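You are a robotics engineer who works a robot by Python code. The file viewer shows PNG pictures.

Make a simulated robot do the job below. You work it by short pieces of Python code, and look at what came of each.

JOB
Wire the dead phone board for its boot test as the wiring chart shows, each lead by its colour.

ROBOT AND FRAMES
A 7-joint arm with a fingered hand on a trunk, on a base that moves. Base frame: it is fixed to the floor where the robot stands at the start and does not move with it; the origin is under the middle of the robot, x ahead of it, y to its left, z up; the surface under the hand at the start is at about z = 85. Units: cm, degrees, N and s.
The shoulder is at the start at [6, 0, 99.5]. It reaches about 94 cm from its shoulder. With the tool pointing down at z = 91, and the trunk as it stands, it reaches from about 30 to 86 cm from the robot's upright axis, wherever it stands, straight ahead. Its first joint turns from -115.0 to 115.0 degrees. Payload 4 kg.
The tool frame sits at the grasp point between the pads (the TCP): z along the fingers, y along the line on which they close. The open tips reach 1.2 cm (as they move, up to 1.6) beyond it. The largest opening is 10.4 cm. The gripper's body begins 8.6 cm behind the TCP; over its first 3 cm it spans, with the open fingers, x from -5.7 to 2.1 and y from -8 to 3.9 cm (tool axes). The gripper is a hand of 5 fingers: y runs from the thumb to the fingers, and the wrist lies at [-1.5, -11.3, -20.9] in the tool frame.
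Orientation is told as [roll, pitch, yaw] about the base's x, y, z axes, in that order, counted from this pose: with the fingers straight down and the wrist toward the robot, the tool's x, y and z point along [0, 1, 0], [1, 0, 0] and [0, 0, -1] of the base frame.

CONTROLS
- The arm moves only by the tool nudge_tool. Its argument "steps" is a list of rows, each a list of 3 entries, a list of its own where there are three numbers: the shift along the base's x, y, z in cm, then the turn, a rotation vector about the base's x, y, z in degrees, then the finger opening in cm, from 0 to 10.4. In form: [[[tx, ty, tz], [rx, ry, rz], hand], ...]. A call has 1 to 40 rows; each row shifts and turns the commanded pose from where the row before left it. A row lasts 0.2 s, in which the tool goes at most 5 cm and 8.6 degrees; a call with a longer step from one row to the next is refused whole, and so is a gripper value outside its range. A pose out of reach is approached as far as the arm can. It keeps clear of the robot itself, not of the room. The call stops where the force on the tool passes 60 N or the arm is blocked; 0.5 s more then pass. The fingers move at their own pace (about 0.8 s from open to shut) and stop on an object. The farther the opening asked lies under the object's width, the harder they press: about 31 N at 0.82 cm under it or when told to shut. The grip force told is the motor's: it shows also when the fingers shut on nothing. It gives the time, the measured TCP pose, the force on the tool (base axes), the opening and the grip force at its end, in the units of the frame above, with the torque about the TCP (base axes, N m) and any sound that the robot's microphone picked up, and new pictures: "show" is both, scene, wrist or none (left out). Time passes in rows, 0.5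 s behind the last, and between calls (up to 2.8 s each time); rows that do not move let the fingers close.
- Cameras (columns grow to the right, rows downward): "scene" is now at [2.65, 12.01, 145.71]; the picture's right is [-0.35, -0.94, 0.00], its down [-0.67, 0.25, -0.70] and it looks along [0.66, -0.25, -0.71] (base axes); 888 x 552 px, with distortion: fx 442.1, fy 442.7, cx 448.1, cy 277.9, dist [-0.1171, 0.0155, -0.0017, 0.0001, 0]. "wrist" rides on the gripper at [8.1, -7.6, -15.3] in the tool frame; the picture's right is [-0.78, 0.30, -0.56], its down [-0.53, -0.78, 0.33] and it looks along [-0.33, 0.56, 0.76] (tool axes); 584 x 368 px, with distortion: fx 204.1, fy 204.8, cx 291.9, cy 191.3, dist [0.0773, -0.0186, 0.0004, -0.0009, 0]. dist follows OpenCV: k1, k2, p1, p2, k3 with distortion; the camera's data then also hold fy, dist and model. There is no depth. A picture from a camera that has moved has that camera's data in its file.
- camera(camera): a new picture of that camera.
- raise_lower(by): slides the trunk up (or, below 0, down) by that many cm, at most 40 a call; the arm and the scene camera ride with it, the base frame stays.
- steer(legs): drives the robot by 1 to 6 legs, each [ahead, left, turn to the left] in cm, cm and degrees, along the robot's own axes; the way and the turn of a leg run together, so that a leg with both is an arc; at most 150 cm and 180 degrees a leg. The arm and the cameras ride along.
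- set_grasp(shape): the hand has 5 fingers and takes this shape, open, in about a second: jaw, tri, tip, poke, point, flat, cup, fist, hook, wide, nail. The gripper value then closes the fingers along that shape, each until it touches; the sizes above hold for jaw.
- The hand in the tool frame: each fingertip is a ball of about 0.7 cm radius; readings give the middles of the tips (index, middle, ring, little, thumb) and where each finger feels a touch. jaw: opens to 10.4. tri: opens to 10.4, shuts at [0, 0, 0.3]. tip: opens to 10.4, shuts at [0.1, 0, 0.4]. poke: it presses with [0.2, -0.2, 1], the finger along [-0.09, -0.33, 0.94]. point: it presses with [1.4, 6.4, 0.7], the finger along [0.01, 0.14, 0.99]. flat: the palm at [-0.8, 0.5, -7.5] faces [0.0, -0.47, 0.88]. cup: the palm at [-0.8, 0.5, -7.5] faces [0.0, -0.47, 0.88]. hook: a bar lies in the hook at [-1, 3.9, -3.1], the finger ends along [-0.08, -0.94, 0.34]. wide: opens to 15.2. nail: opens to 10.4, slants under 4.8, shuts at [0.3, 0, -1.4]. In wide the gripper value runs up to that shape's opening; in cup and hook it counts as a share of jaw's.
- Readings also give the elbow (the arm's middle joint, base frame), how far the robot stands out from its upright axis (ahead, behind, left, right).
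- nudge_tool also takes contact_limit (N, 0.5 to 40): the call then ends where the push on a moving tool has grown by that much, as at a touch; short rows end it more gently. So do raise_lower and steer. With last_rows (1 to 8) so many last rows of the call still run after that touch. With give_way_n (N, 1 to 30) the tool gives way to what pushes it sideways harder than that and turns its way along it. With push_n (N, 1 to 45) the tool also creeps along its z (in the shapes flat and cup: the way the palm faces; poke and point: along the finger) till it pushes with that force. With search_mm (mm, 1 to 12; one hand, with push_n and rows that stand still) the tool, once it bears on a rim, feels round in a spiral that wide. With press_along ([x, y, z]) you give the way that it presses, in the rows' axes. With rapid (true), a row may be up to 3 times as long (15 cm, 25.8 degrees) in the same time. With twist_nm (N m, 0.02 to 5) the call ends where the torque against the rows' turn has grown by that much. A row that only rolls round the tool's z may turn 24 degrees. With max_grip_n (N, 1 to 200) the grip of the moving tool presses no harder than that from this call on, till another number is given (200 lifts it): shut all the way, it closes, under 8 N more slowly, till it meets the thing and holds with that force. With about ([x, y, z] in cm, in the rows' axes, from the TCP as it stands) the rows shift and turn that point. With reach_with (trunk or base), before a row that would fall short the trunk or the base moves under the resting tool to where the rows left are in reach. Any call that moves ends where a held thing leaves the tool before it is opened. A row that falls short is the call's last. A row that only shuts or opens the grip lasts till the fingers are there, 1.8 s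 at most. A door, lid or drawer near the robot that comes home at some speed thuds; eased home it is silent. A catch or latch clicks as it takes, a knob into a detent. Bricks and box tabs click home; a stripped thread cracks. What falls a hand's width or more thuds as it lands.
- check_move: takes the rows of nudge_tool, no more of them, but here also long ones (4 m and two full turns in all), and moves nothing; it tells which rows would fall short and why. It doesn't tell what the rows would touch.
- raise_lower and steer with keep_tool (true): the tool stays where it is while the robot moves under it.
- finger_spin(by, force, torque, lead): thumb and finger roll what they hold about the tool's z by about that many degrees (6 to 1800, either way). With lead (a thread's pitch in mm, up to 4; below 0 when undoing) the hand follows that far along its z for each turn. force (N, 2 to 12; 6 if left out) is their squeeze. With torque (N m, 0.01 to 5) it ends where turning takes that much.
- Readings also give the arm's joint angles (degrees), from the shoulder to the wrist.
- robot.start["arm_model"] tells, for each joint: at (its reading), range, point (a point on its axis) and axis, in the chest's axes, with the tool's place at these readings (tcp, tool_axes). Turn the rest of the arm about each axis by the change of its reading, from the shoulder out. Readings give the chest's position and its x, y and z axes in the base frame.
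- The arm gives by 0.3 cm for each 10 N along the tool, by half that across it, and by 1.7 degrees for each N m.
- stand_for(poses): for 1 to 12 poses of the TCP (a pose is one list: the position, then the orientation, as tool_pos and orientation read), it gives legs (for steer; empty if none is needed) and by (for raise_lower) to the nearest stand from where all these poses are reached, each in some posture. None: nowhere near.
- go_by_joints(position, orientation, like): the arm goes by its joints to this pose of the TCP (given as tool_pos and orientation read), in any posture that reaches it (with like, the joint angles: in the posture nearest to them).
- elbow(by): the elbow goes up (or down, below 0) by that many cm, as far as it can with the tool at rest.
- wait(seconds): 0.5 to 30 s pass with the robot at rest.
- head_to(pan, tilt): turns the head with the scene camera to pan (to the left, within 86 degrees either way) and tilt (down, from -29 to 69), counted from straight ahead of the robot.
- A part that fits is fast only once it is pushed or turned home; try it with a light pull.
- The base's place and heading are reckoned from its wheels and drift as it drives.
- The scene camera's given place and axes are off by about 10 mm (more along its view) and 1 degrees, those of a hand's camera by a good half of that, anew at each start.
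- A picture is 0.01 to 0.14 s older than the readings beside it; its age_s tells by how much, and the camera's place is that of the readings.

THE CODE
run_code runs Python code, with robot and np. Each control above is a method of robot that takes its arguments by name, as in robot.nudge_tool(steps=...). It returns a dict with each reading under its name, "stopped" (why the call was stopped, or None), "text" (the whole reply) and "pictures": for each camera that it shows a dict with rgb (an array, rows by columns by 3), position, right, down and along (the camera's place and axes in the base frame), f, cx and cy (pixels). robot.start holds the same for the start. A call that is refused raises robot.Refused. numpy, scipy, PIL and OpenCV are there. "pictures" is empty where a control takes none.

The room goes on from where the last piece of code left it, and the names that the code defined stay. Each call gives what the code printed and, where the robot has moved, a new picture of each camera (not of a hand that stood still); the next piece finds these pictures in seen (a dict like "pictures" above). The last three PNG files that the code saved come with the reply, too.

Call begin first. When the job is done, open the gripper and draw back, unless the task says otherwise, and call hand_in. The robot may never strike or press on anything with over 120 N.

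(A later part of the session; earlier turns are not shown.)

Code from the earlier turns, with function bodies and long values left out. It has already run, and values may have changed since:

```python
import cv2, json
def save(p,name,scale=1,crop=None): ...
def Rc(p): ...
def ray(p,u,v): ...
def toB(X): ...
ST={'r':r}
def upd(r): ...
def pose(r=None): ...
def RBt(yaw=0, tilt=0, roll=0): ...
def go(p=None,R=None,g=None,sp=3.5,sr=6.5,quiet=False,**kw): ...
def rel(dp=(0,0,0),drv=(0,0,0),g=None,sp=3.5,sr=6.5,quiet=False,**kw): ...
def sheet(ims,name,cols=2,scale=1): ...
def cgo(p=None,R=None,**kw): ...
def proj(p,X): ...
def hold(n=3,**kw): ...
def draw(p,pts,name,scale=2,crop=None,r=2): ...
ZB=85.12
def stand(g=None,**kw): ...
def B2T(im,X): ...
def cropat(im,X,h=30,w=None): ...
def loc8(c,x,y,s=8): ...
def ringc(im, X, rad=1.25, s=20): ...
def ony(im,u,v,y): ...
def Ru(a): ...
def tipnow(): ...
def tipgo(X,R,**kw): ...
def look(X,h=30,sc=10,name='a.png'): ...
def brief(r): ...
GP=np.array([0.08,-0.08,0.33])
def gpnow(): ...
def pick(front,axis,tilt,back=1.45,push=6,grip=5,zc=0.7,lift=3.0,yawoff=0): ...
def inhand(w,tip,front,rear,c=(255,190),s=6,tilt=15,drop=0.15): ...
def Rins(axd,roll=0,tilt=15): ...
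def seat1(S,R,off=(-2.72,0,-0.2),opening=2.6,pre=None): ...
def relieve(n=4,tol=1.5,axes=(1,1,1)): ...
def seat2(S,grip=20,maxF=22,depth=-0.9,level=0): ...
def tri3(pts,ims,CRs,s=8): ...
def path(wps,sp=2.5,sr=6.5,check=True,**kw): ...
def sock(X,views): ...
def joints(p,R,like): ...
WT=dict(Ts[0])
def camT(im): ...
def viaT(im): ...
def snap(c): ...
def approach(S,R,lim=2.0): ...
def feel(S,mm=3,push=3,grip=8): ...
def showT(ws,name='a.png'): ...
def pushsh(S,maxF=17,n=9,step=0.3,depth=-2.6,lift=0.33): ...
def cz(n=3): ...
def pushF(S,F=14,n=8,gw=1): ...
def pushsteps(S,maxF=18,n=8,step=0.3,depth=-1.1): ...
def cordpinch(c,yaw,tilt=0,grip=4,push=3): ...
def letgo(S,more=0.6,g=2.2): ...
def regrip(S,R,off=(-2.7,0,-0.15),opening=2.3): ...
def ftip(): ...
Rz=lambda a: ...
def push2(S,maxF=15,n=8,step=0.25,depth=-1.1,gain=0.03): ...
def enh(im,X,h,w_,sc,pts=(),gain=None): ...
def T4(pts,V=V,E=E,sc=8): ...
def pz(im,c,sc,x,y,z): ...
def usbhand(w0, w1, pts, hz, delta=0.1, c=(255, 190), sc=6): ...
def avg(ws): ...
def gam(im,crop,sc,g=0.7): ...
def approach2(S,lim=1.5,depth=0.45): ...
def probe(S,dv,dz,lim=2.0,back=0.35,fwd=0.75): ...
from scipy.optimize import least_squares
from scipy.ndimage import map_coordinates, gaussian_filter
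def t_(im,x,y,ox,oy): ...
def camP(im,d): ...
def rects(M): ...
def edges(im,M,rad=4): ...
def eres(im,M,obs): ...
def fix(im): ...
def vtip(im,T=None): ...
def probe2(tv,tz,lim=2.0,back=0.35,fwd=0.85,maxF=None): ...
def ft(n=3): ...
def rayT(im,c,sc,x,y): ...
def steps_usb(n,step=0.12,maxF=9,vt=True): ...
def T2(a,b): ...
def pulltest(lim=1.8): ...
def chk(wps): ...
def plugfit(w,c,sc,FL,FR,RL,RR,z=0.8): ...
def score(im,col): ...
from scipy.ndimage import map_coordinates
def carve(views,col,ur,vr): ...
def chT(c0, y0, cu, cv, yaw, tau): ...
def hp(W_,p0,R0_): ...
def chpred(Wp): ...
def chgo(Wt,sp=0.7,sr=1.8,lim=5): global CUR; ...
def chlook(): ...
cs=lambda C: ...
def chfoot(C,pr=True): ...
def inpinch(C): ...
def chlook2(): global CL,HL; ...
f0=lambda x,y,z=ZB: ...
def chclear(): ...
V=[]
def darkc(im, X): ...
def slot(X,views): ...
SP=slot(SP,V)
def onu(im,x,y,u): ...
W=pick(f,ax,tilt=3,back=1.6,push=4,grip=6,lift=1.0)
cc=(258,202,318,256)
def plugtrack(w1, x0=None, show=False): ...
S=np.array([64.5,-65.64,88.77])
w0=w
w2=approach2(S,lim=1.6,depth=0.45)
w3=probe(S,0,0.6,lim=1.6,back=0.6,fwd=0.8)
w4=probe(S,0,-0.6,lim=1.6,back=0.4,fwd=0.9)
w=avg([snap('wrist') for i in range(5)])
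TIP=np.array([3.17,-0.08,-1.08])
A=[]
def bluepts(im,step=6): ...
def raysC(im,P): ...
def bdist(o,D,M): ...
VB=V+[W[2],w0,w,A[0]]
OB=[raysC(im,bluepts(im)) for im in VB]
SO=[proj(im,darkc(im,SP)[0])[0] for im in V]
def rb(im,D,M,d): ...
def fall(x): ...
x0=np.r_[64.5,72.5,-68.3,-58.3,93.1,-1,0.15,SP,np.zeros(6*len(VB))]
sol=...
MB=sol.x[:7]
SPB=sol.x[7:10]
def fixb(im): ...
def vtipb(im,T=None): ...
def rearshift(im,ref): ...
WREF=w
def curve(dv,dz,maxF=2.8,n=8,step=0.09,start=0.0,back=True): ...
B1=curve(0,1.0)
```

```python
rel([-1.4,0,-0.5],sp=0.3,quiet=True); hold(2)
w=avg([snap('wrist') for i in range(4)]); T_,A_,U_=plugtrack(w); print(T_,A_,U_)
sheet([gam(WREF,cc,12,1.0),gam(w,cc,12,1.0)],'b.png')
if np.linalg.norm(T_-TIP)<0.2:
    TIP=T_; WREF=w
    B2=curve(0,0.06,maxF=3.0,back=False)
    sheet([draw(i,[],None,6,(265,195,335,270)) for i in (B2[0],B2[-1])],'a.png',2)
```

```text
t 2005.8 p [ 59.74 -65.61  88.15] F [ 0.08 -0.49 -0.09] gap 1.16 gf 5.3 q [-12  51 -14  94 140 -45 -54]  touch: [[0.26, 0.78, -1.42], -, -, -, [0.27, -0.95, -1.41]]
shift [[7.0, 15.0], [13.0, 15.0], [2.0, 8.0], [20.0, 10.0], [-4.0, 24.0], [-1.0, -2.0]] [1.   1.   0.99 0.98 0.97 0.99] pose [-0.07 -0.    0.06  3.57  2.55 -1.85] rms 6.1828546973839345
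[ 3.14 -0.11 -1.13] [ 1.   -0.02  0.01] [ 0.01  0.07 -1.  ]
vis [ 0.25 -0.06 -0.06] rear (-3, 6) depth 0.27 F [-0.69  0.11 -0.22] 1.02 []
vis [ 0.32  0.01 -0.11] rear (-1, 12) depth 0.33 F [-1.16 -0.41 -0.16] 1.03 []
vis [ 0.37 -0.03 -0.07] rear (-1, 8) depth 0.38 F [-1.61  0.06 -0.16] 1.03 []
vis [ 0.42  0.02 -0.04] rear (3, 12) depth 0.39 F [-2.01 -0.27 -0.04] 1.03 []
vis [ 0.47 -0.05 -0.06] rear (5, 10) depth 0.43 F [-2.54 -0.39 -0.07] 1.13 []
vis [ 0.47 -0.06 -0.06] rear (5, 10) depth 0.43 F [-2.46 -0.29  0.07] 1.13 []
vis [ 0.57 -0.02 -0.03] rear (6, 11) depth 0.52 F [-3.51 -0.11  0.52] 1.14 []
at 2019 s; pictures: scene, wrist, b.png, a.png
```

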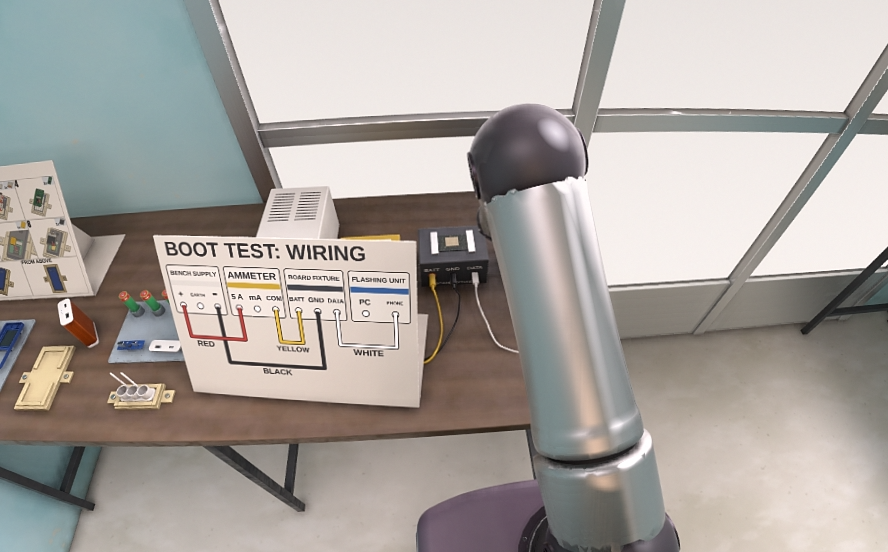

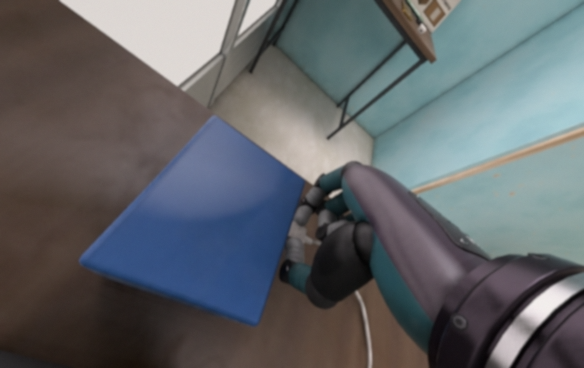

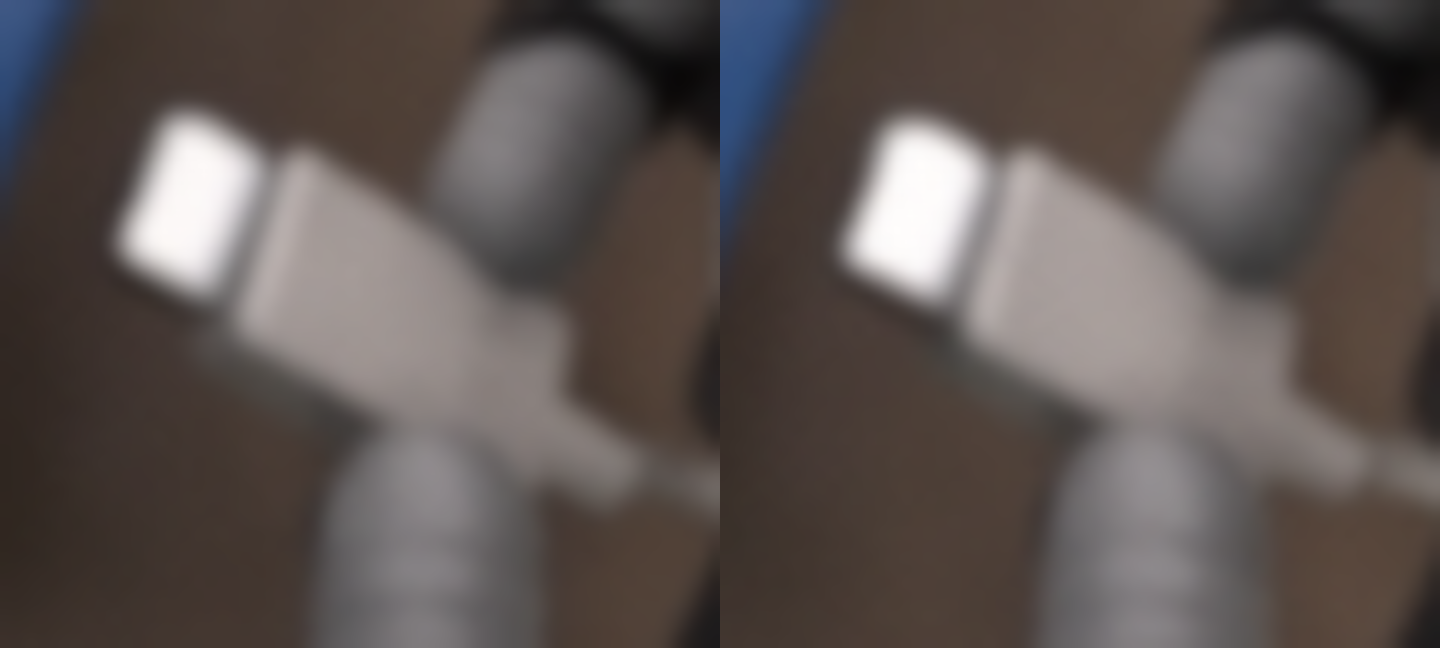

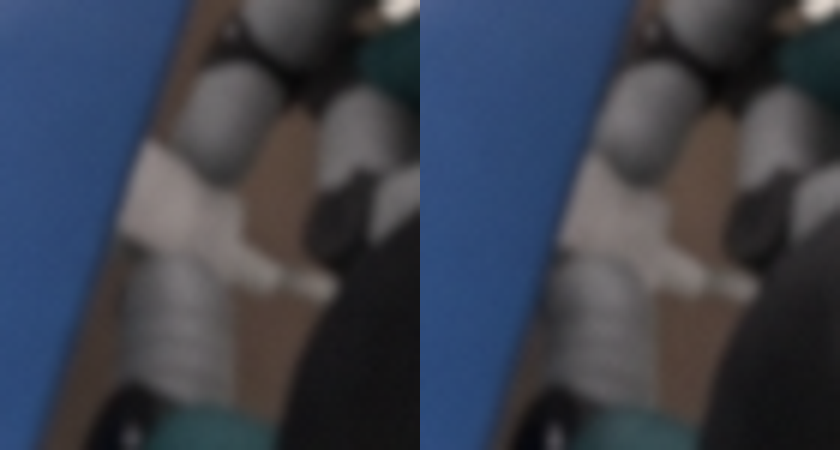

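```python
r=upd(robot.nudge_tool(steps=stand(0)*5,max_grip_n=13)); brief(r)
def pushon(n,step=0.1,maxF=11.5,slip=30):
    out=[]; snapd=False
    for i in range(n):
        r=rel([step,0,0],sp=0.05,quiet=True); txt=r['text']; stp=r['stopped']
        r=upd(robot.nudge_tool(steps=stand()*2)); txt+='\n'+r['text']; F=toB(r['mean force']); im=snap('wrist'); out.append(im)
        vt=vtipb(im); rs=rearshift(im,WREF)[0]; t=r.get('touch'); hd=[l for l in txt.split('\n') if 'heard' in l]
        print('vis',vt,'kin',round((tipnow()-SPB)[0],2),'rear',rs,'depth',round(vt[0]-rs[0]/125,2),'F',F,r['finger_gap'],t and (t[0],t[4]),stp or '',hd)
        if hd: snapd=True; break
        if stp or F[0]<-maxF or rs[0]>slip: break
    return out,snapd
B3,sn=pushon(12,0.11)
sheet([draw(i,[],None,6,(265,195,335,270)) for i in (B3[0],B3[len(B3)//2],B3[-1])],'a.png',3)
```

```text
t 2019.6 p [ 61.73 -65.7   87.56] F [-3.79 -0.31 -0.14] gap 1.05 gf 13.2 q [-10  54 -12  89 140 -47 -56]  touch: [[0.31, 0.71, -1.18], -, -, -, [0.28, -0.87, -1.37]]
vis [ 0.59 -0.02 -0.04] kin 0.46 rear (8, 13) depth 0.53 F [-6.34 -0.05  0.65] 1.04 ([0.28, 0.71, -1.34], [0.25, -0.9, -1.44])  []
vis [ 0.71  0.02 -0.06] kin 0.62 rear (19, 24) depth 0.56 F [-8.94  0.49  1.22] 1.05 ([0.18, 0.7, -1.23], [0.15, -0.92, -1.53])  []
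vis [ 0.86  0.05 -0.04] kin 0.8 rear (22, 33) depth 0.69 F [-8.34  0.15  1.48] 0.94 ([0.25, 0.63, -1.24], [0.2, -0.9, -1.39])  []
vis [ 0.89  0.08 -0.1 ] kin 0.82 rear (21, 36) depth 0.72 F [-9.08  0.7   1.45] 0.94 ([0.18, 0.66, -1.2], [0.05, -0.97, -1.43])  []
vis [ 0.96  0.05 -0.11] kin 0.9 rear (29, 38) depth 0.73 F [-10.35   1.42   1.04] 0.96 ([0.3, 0.69, -1.15], [0.21, -0.88, -1.51])  []
vis [ 1.26  0.09 -0.1 ] kin 1.15 rear (36, 40) depth 0.97 F [-9.06  1.06  0.7 ] 0.96 ([0.12, 0.6, -1.06], [0.34, -0.96, -1.51])  []
at 2028 s; pictures: scene, wrist, a.png
```

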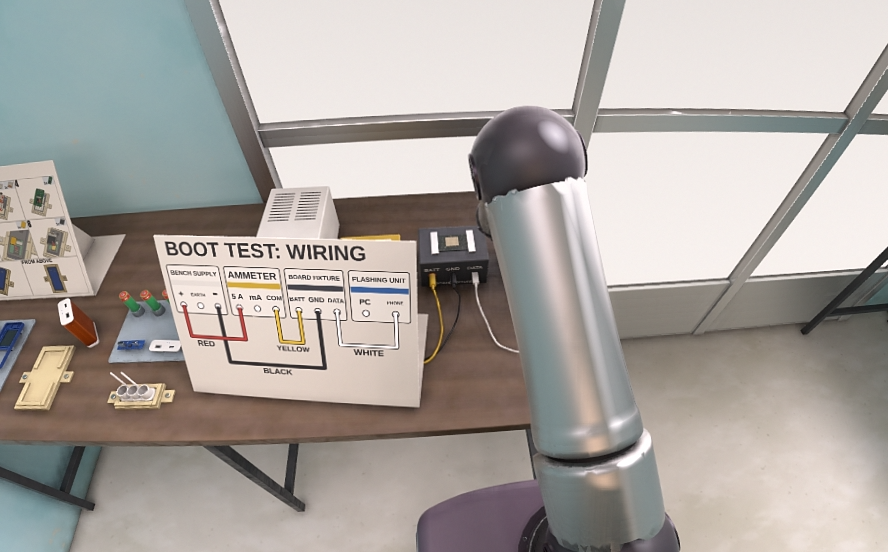

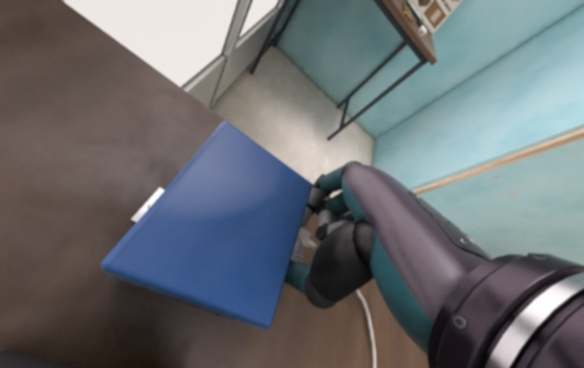

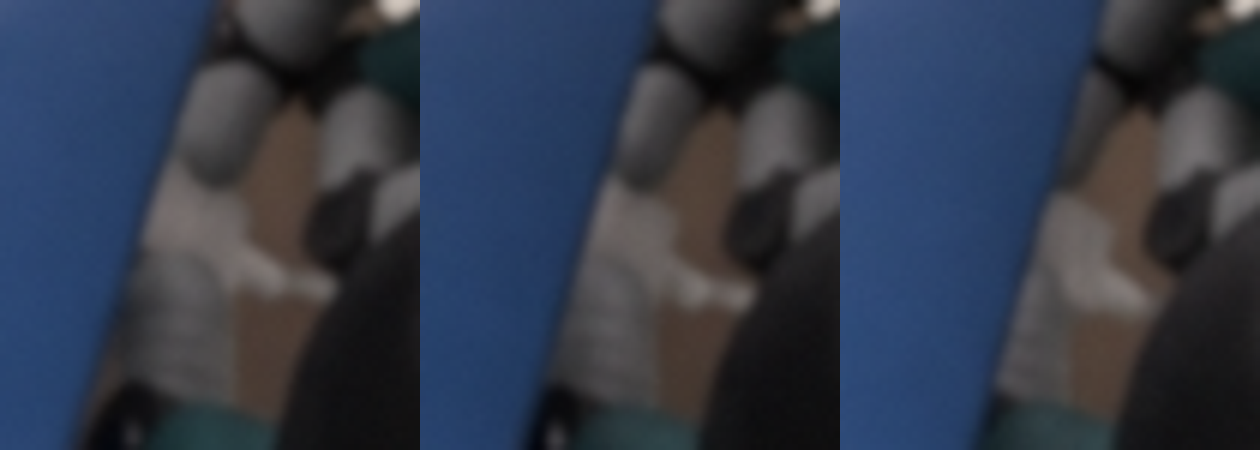

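```python
Bq=[]
for i in range(14):
    F=toB(upd(robot.nudge_tool(steps=stand()*2))['mean force']); im=snap('wrist'); Bq.append(im); print(vtipb(im),F,ST['r']['finger_gap'])
    if F[0]>-0.8: break
    lat=np.clip(F*0.015,-0.04,0.04)*(np.abs(F)>0.8)
    rel([-0.18 if F[0]<-4 else -0.07,lat[1],lat[2]],sp=0.06,quiet=True)
sheet([draw(i,[],None,6,(265,195,335,270)) for i in (Bq[0],Bq[-1])],'a.png',2)
save(gam(Bq[0],(90,110,260,290),5,0.8),'b.png')
```

```text
[ 1.27  0.09 -0.14] [-7.13  1.54  1.63] 0.96
[ 1.24  0.15 -0.07] [-3.61  0.45 -0.11] 0.96
[ 1.17  0.12 -0.02] [-2.27  0.32 -0.71] 0.95
[ 1.15  0.11 -0.  ] [-0.69  1.11 -0.87] 0.95
at 2032 s; pictures: scene, wrist, a.png, b.png
```

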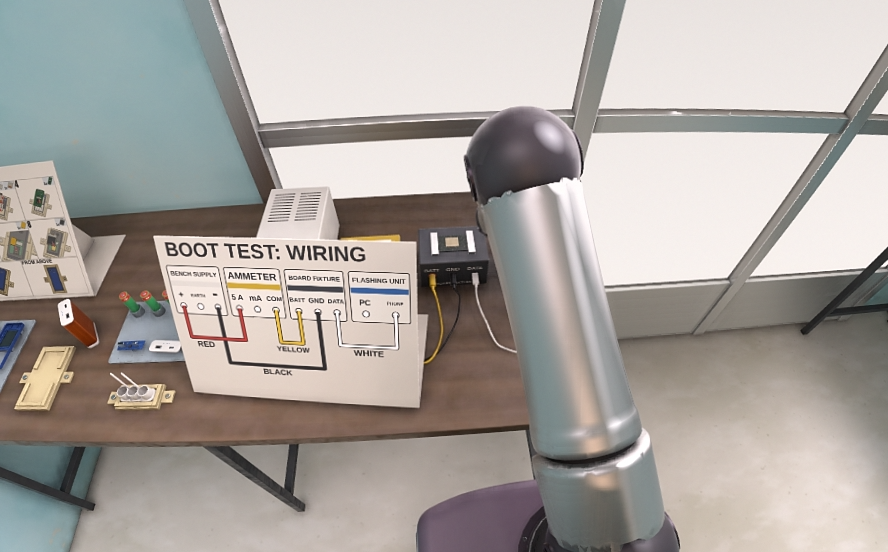

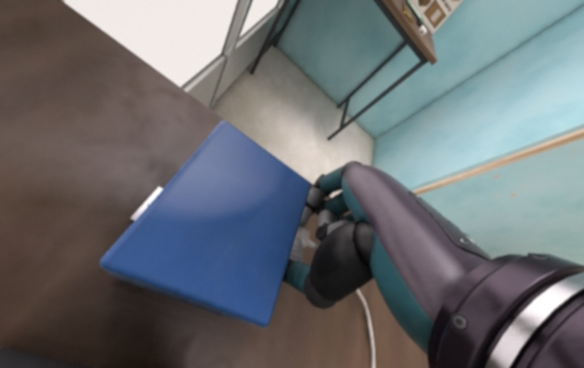

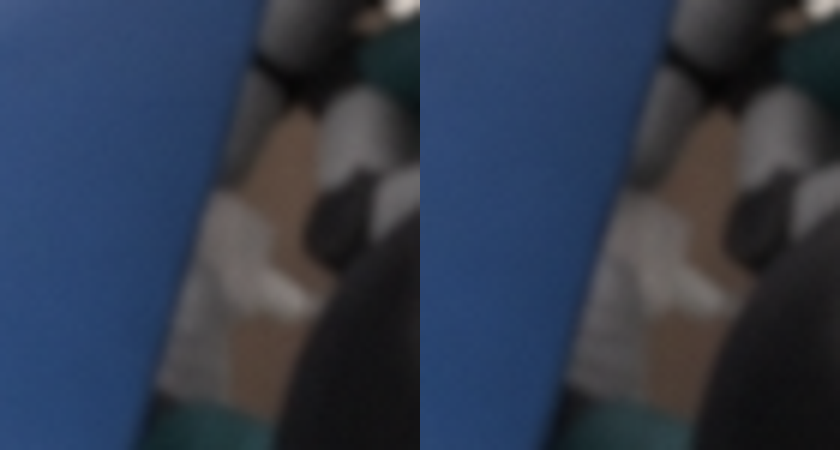

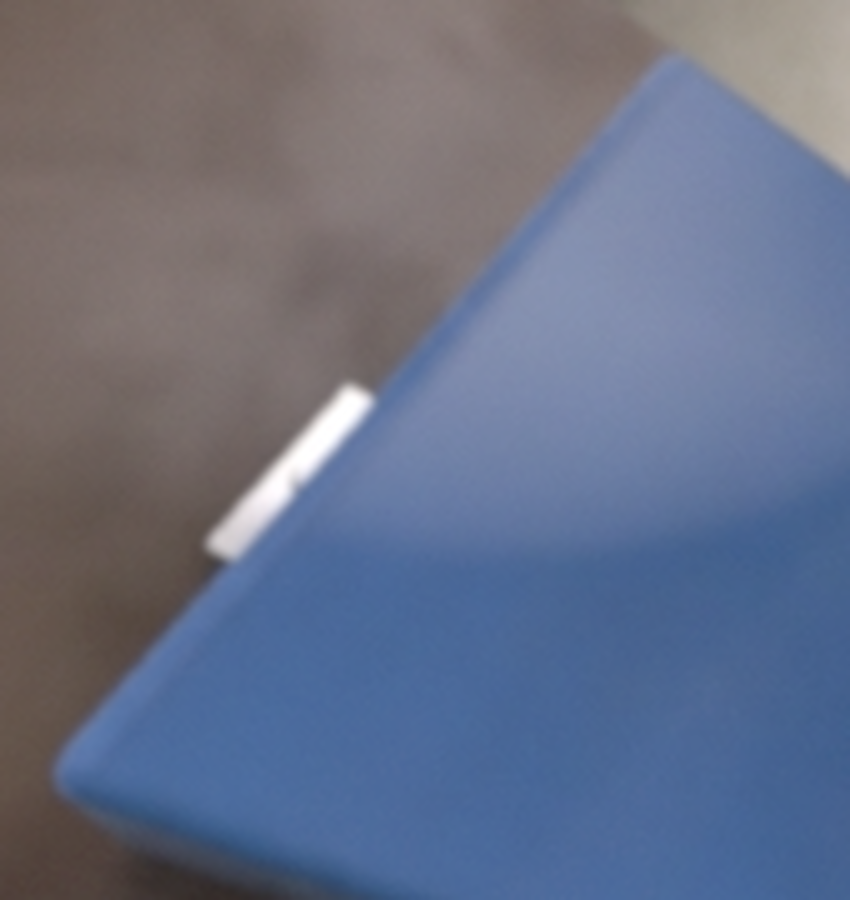

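```python
rel(g=1.6,quiet=True); rel(g=2.3,quiet=True); r=rel(g=3.0)
r=rel([-0.5,0,3.0],sp=0.6,contact_limit=2.5)
go([55,-66,92],RBt(-88,3),sp=1.5,quiet=True); hold(2); chclear()
V2=[avg([snap('wrist') for i in range(3)])]
cgo([53,-69,90],RBt(-50,3),sp=2,sr=5,quiet=True); hold(2); V2.append(avg([snap('wrist') for i in range(3)]))
sheet([draw(im,[SPB],None,8,cropat(im,SPB+[-1.5,0,0],40,45)) for im in V2],'a.png',2)
```

```text
t 2034.2 p [ 62.35 -65.61  87.71] F [-0.06 -0.29 -0.13] gap 3.03 gf 0.1 q [-11  54 -13  88 142 -47 -57] 
t 2035.9 p [ 61.83 -65.67  90.6 ] F [ 0.3   0.81 -0.3 ] gap 3.06 gf 0.1 q [-10  50 -12  90 141 -49 -58] 
t 2037.8 p [ 54.97 -65.96  92.12] F [0.17 0.25 0.2 ] gap 3.06 gf 0.0 q [-14  40 -16 108 135 -39 -52] 
axis to chart {'upper': 35.4, 'fore': 14.2, 'wrist': 14.3, 'hand': 18.9, 'cam': 20.7} elbow [ 32.83 -49.95 141.87]
t 2040.3 p [ 53.04 -68.97  89.91] F [0.04 0.15 0.07] gap 3.06 gf 0.0 q [-39  60 -61 122 117  22 -53]
at 2040 s; pictures: scene, wrist, a.png
```

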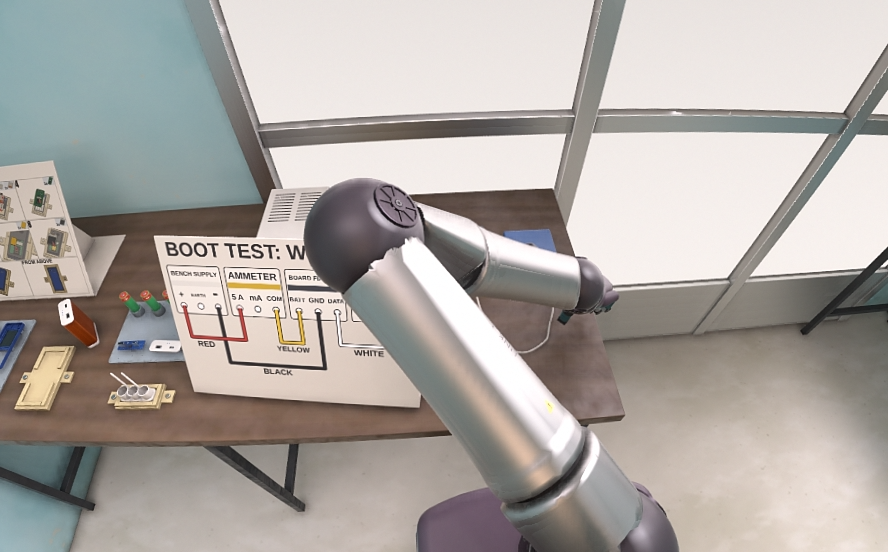

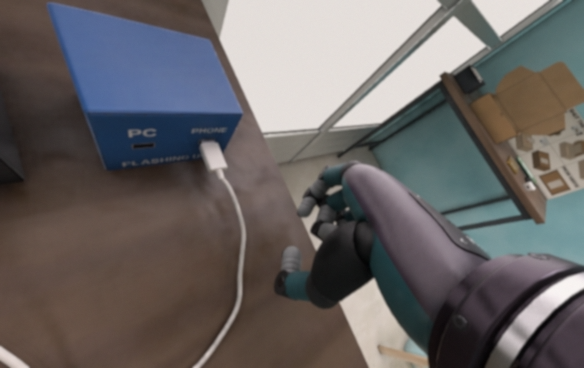

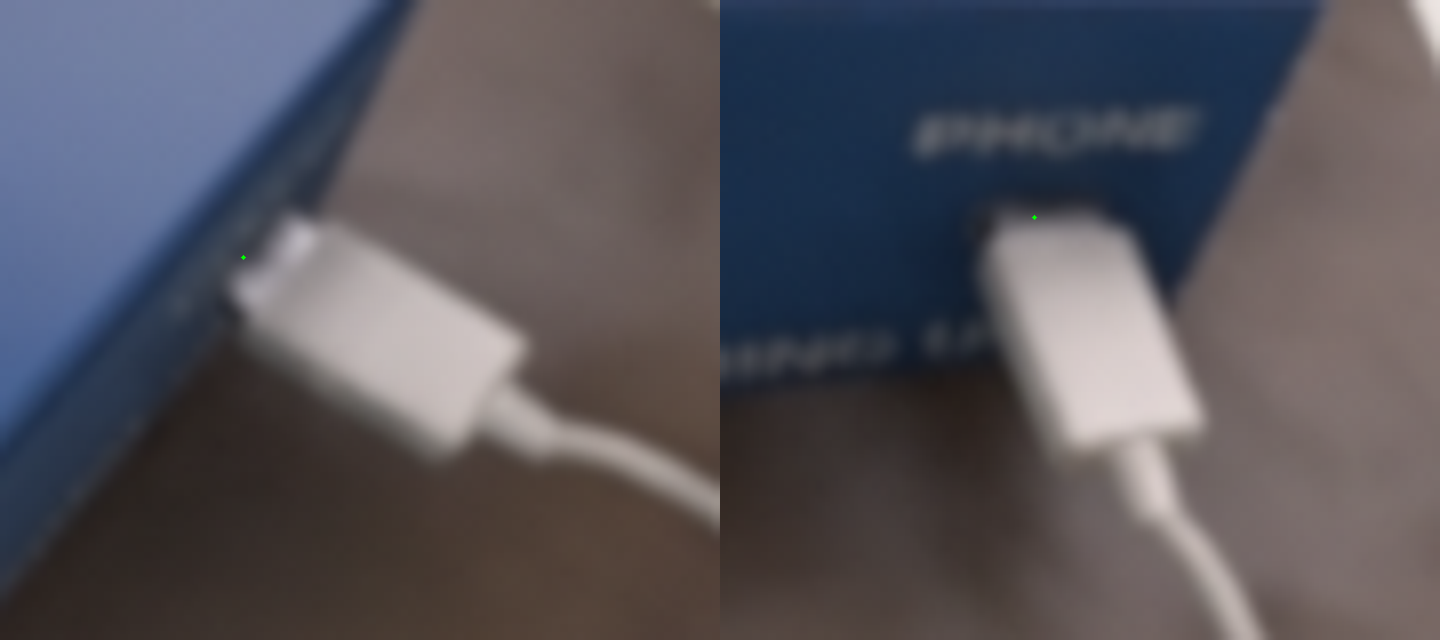

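```python
chclear()
E2=[(None,cropat(im,SPB+[-1.5,0,0],40,45)) for im in V2]
for nm,pts in dict(FR=[(335,222),(410,230)],FL=[(255,322),(275,238)],RR=[(527,347),(485,420)],RL=[(450,450),(350,442)],rel=[(548,440),(435,505)]).items():
    X,e=T4(pts,V2,E2,8); print(nm,X-SPB,e)
```

```text
axis to chart {'upper': 27.1, 'fore': 17.9, 'wrist': 22.7, 'hand': 25.0, 'cam': 18.8} elbow [ 34.39 -36.17 132.51]
FR [-0.59 -0.74  0.51] [0.5, 0.5]
FL [-0.57  0.79  0.61] [0.2, 0.2]
RR [-3.13 -0.54  0.63] [0.5, 0.5]
RL [-3.03  0.94  0.5 ] [0.5, 0.5]
rel [-3.92  0.28  0.42] [0.1, 0.1]
at 2040 s; pictures: none, as the robot has not moved
```

```python
cgo([55,-68,95],RBt(-70,8),sp=2,sr=4); chclear()
Rr_=RBt(-92,20)
cgo(SPB+[-4.5,0,7]-Rr_@GP,Rr_,sp=1.5,sr=4); o=chclear()
if min(o['fore'],o['wrist'],o['upper'])>10:
    wq=regrip(SPB,Rr_,off=(-2.1,0.12,0.0),opening=2.8); chclear()
```

```text
t 2042.1 p [ 55.   -67.94  95.07] F [-0.08  0.29  0.6 ] gap 3.06 gf 0.0 q [-48  60 -70 118  69  23  14] 
axis to chart {'upper': 30.0, 'fore': 16.7, 'wrist': 19.3, 'hand': 22.3, 'cam': 19.1} elbow [ 31.02 -32.74 132.68]
t 2044.1 p [ 59.9  -65.82  95.99] F [-0.96 -0.67  0.  ] gap 3.06 gf 0.0 q [-55  78 -81 108  64  39  57] 
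axis to chart {'upper': 25.6, 'fore': 10.0, 'wrist': 13.8, 'hand': 18.0, 'cam': 20.6} elbow [ 30.46 -27.33 122.83]
at 2044 s; pictures: scene, wrist
```

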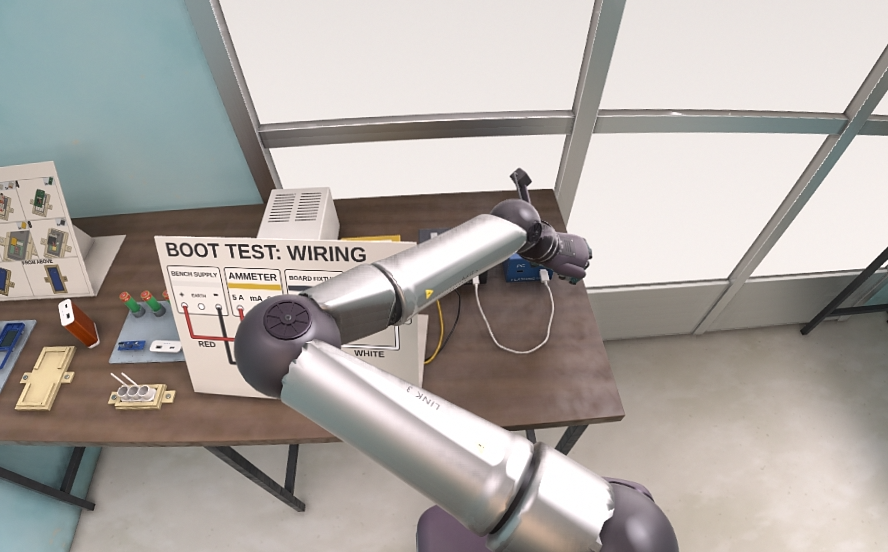

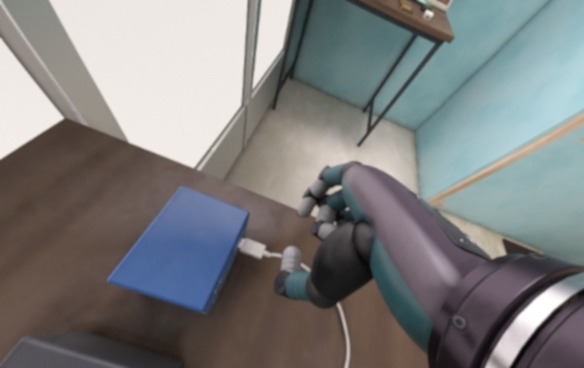

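```python
r=upd(robot.elbow(by=8)); brief(r); chclear()
r=upd(robot.elbow(by=10)); brief(r); chclear(); print(tipnow(),pose()[0])
```

```text
t 2045.1 p [ 59.89 -65.84  96.03] F [ 0.11  0.75 -0.7 ] gap 3.06 gf 0.1 q [-52  64 -70 108  41  28  72] 
axis to chart {'upper': 29.1, 'fore': 11.5, 'wrist': 13.8, 'hand': 18.0, 'cam': 20.7} elbow [ 30.59 -30.68 130.42]
t 2046.8 p [ 59.9  -65.83  96.02] F [-0.32  0.02  0.2 ] gap 3.06 gf 0.0 q [-36  45 -44 108 -25  24 126] 
axis to chart {'upper': 34.1, 'fore': 13.6, 'wrist': 13.9, 'hand': 18.1, 'cam': 20.6} elbow [ 30.79 -40.96 139.99]
[ 62.47 -65.82  98.16] [ 59.9  -65.83  96.02]
at 2047 s; pictures: scene, wrist
```

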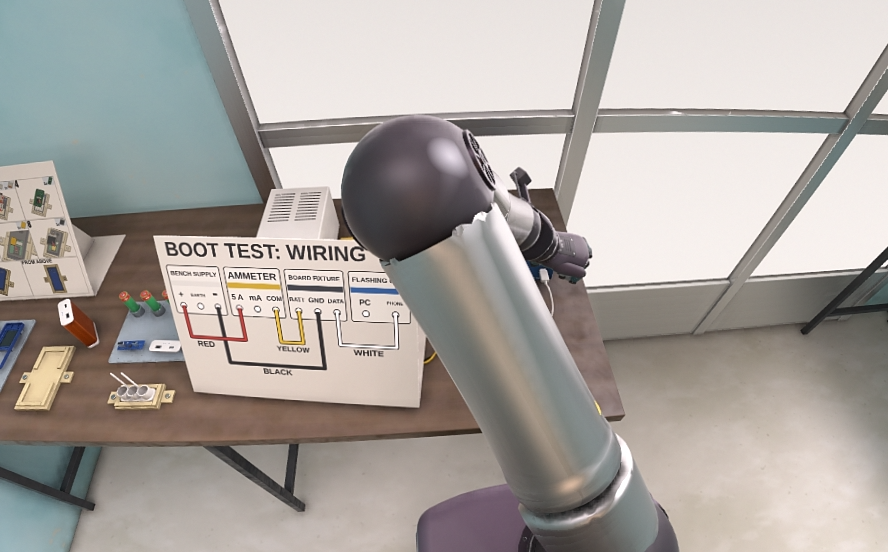

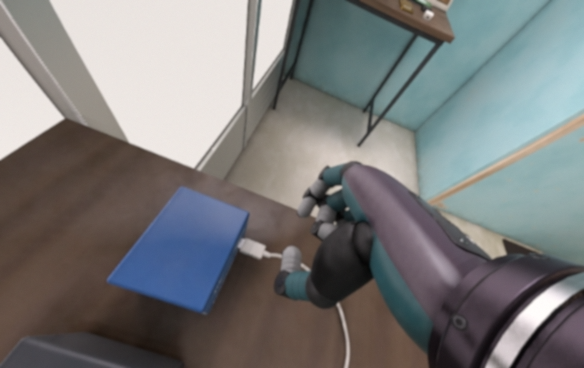

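```python
upd(robot.set_grasp(shape='tip')); rel(g=2.9,quiet=True); hold(2)
mid=SPB+np.array([-2.1,0.12,0.0])
cgo(mid-Rr_[:,2]*3-Rr_@GP,Rr_,sp=1.2,sr=4,quiet=True); o=chclear()
assert o['fore']>9.5
go(mid-Rr_@GP,Rr_,sp=0.5,contact_limit=2.5); hold(1)
if np.linalg.norm(mid-gpnow())>0.1: rel((mid-gpnow())*0.6,quiet=True)
print(gpnow()-SPB); chclear()
w=snap('wrist'); print('vis',vtipb(w,GP)); save(draw(w,[SPB,mid,gpnow()],None,8,(245,195,325,275)),'a.png')
```

```text
t 2050.1 p [ 59.89 -65.81  96.02] F [-0.26 -0.23 -0.01] gap 2.79 gf 0.0 q [-36  45 -44 108 -25  24 126] 
axis to chart {'upper': 30.4, 'fore': 11.7, 'wrist': 13.5, 'hand': 18.7, 'cam': 21.2} elbow [ 33.55 -39.77 136.7 ]
t 2053.3 p [ 62.27 -65.48  88.92] F [-0.24 -0.27 -0.6 ] gap 2.79 gf 0.1 q [-34  58 -41 103 -21  19 130] 
t 2053.6 p [ 62.26 -65.49  88.92] F [ 0.4  -0.56 -0.09] gap 2.79 gf 0.1 q [-34  58 -41 103 -21  19 130] 
[-2.32  0.16  0.02]
axis to chart {'upper': 27.4, 'fore': 10.4, 'wrist': 14.0, 'hand': 19.6, 'cam': 22.2} elbow [ 35.36 -39.09 134.05]
vis [-2.12  0.08 -0.08]
at 2054 s; pictures: scene, wrist, a.png
```

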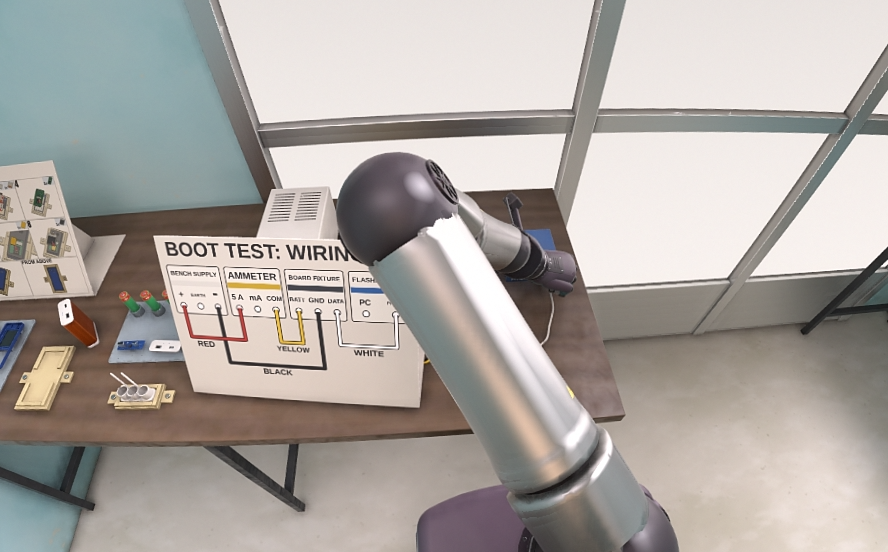

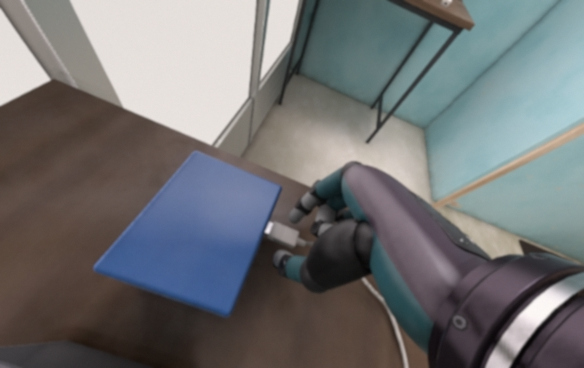

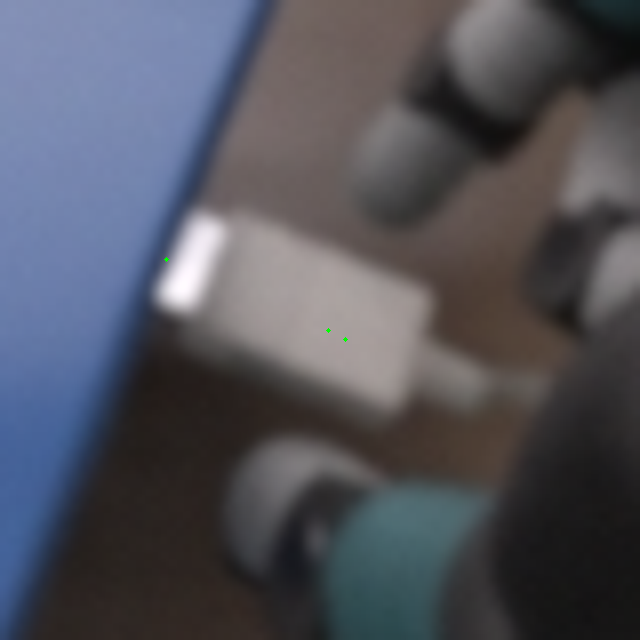

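```python
r=upd(robot.nudge_tool(steps=stand(0)*8,max_grip_n=6)); brief(r); w1=snap('wrist')
r=upd(robot.nudge_tool(steps=stand(0)*5,max_grip_n=17)); brief(r); w2=snap('wrist'); print(vtipb(w2,GP))
sheet([draw(i,[],None,7,(245,195,325,275)) for i in (w,w1,w2)],'a.png',3)
```

```text
t 2056.7 p [ 61.96 -65.54  89.15] F [-0.15 -0.18 -0.05] gap 1.13 gf 6.2 q [-34  57 -41 103 -22  19 130]  touch: [[0.13, 0.85, 0.42], -, -, -, [-0.06, -0.79, 0.37]]
t 2057.8 p [ 61.97 -65.53  89.14] F [-0.03 -0.02  0.14] gap 1.01 gf 17.1 q [-34  57 -41 103 -22  19 130]  touch: [[0.02, 0.88, 0.36], -, -, -, [-0.01, -0.81, 0.34]]
[-2.11  0.11 -0.07]
at 2058 s; pictures: scene, wrist, a.png
```

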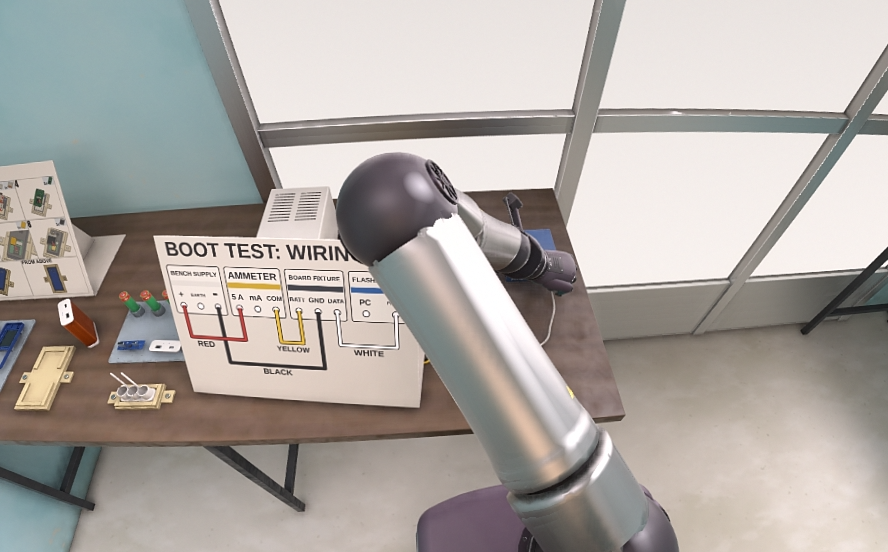

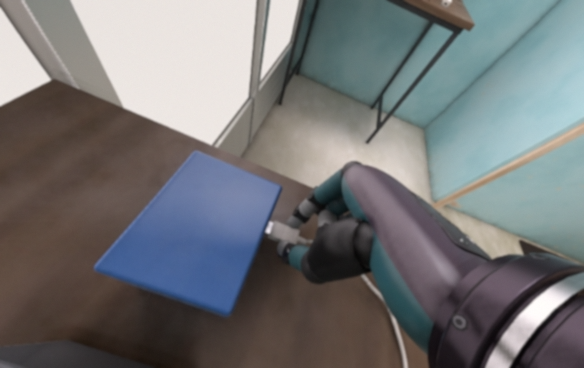

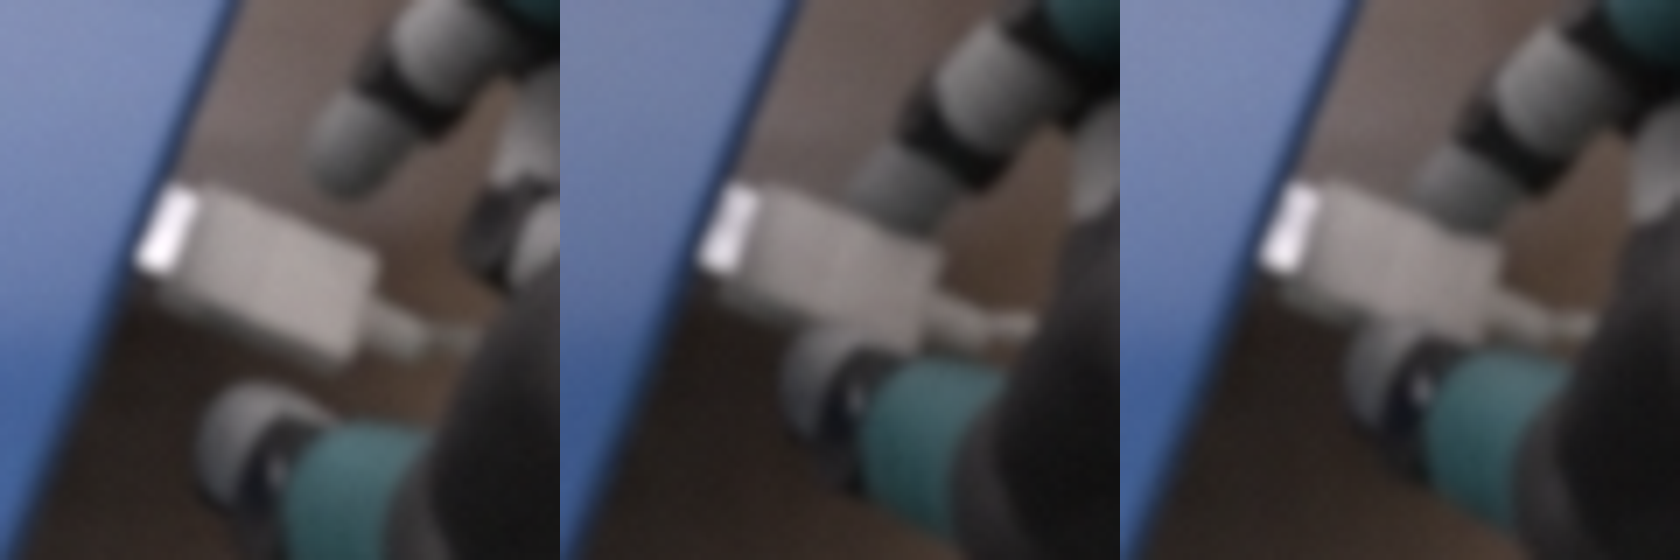

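```python
def pushhome(n,step=0.12,maxF=14):
    out=[]; snapd=False
    for i in range(n):
        r=rel([step,-0.017*step,0],sp=0.06,quiet=True); txt=r['text']; stp=r['stopped']
        r=upd(robot.nudge_tool(steps=stand()*2)); txt+='\n'+r['text']; F=toB(r['mean force']); im=snap('wrist'); out.append(im)
        t=r.get('touch'); hd=[l for l in txt.split('\n') if 'heard' in l]
        print('vis',vtipb(im,GP),'F',F,r['finger_gap'],t and (t[0],t[4]),stp or '',hd)
        if hd: snapd=True; break
        if stp or F[0]<-maxF: break
    return out,snapd
B4,sn=pushhome(14)
sheet([draw(i,[],None,7,(245,195,325,275)) for i in (B4[0],B4[len(B4)//2],B4[-1])],'a.png',3)
```

```text
vis [-2.01 -0.01 -0.08] F [-3.67  0.76 -0.45] 0.99 ([0.01, 0.89, 0.4], [-0.09, -0.79, 0.31])  []
vis [-2.01 -0.05 -0.07] F [-5.13  1.14 -0.26] 0.95 ([-0.01, 0.84, 0.38], [-0.13, -0.86, 0.26])  []
vis [-1.83 -0.07 -0.1 ] F [-6.31 -1.11  0.13] 1.02 ([0.15, 0.92, 0.38], [-0.09, -0.66, 0.32])  []
vis [-1.82  0.01 -0.04] F [-7.43  0.79  0.12] 0.87 ([0.14, 0.94, 0.36], [-0.03, -0.72, 0.29])  []
vis [-1.78 -0.07 -0.1 ] F [-9.36  0.7  -0.23] 0.82 ([0.13, 0.74, 0.5], [-0.06, -0.79, 0.25])  []
vis [-1.65  0.01 -0.08] F [-9.2   2.29 -0.22] 0.87 ([0.11, 0.85, 0.41], [0.25, -0.79, 0.31])  []
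vis [-1.62 -0.02 -0.09] F [-9.17  2.86  0.39] 0.88 ([0.1, 0.76, 0.39], [0.14, -0.8, 0.3])  []
vis [-1.43 -0.02 -0.07] F [-8.58  0.97  0.16] 0.83 ([0.06, 0.81, 0.45], [0.19, -0.76, 0.32])  ['heard: snap']
at 2069 s; pictures: scene, wrist, a.png
```

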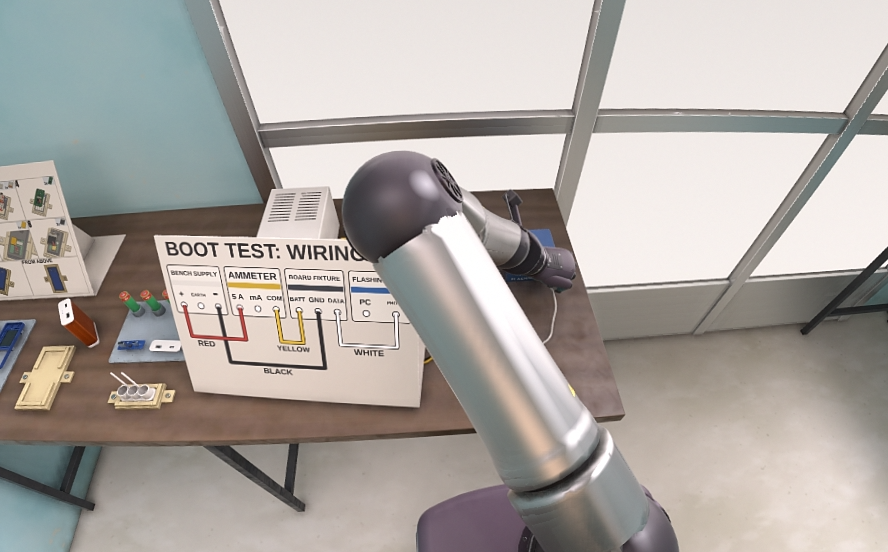

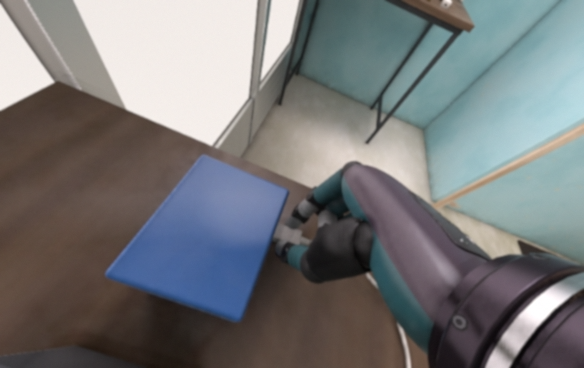

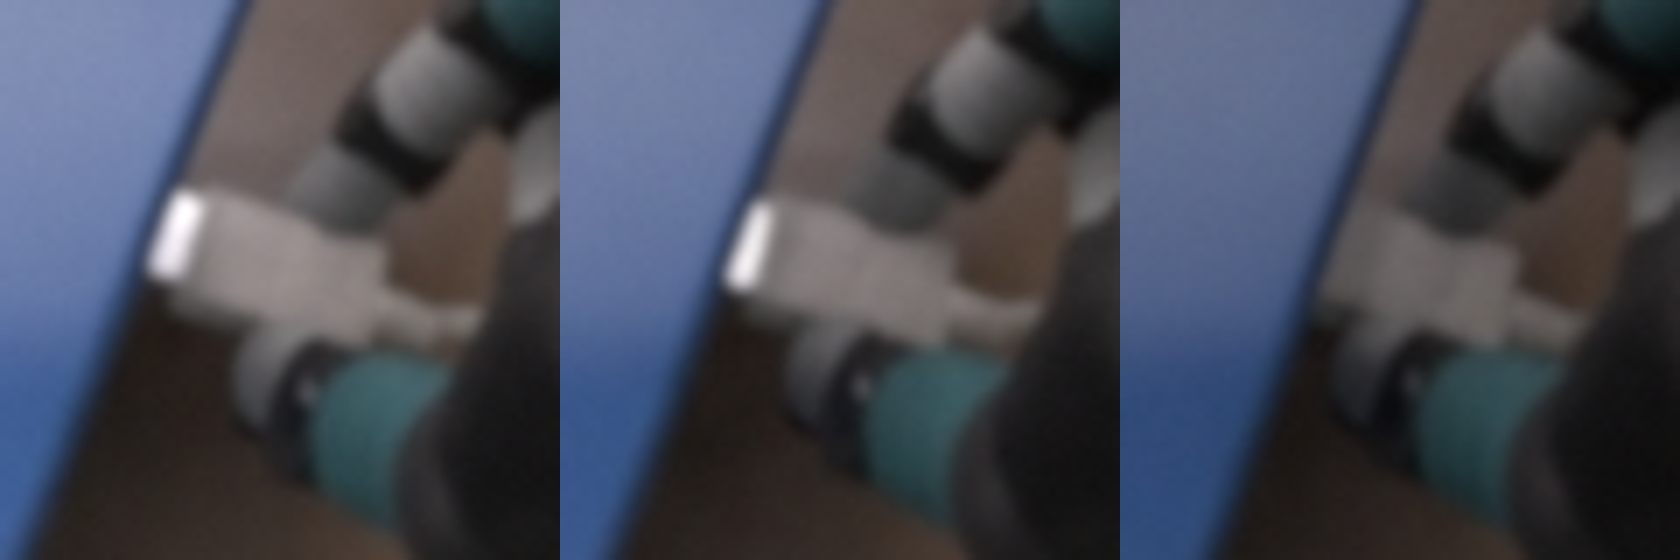

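```python
B5,_=pushhome(2,0.1,10.5)
pulltest(); im=snap('wrist'); print(vtipb(im,GP))
rel([0.1,0,0],sp=0.05,quiet=True); hold(2)
rel(g=1.8,quiet=True); rel(g=2.9,quiet=True); w=snap('wrist')
sheet([draw(i,[],None,7,(245,195,325,275)) for i in (B5[-1],im,w)],'a.png',3)
```

```text
vis [-1.38 -0.03 -0.06] F [-11.1    2.01  -0.13] 0.83 ([0.09, 0.87, 0.39], [0.13, -0.78, 0.32])  []
pull [4.22 0.04 0.12]
[-1.66  0.11 -0.06]
t 2078.8 p [ 62.66 -65.58  89.09] F [ 3.21 -0.13  0.04] gap 0.89 gf 17.3 q [-33  58 -41 102 -21  19 129]  touch: [[0.08, 0.69, 0.42], -, -, -, [0.21, -0.97, 0.31]]
at 2081 s; pictures: scene, wrist, a.png
```

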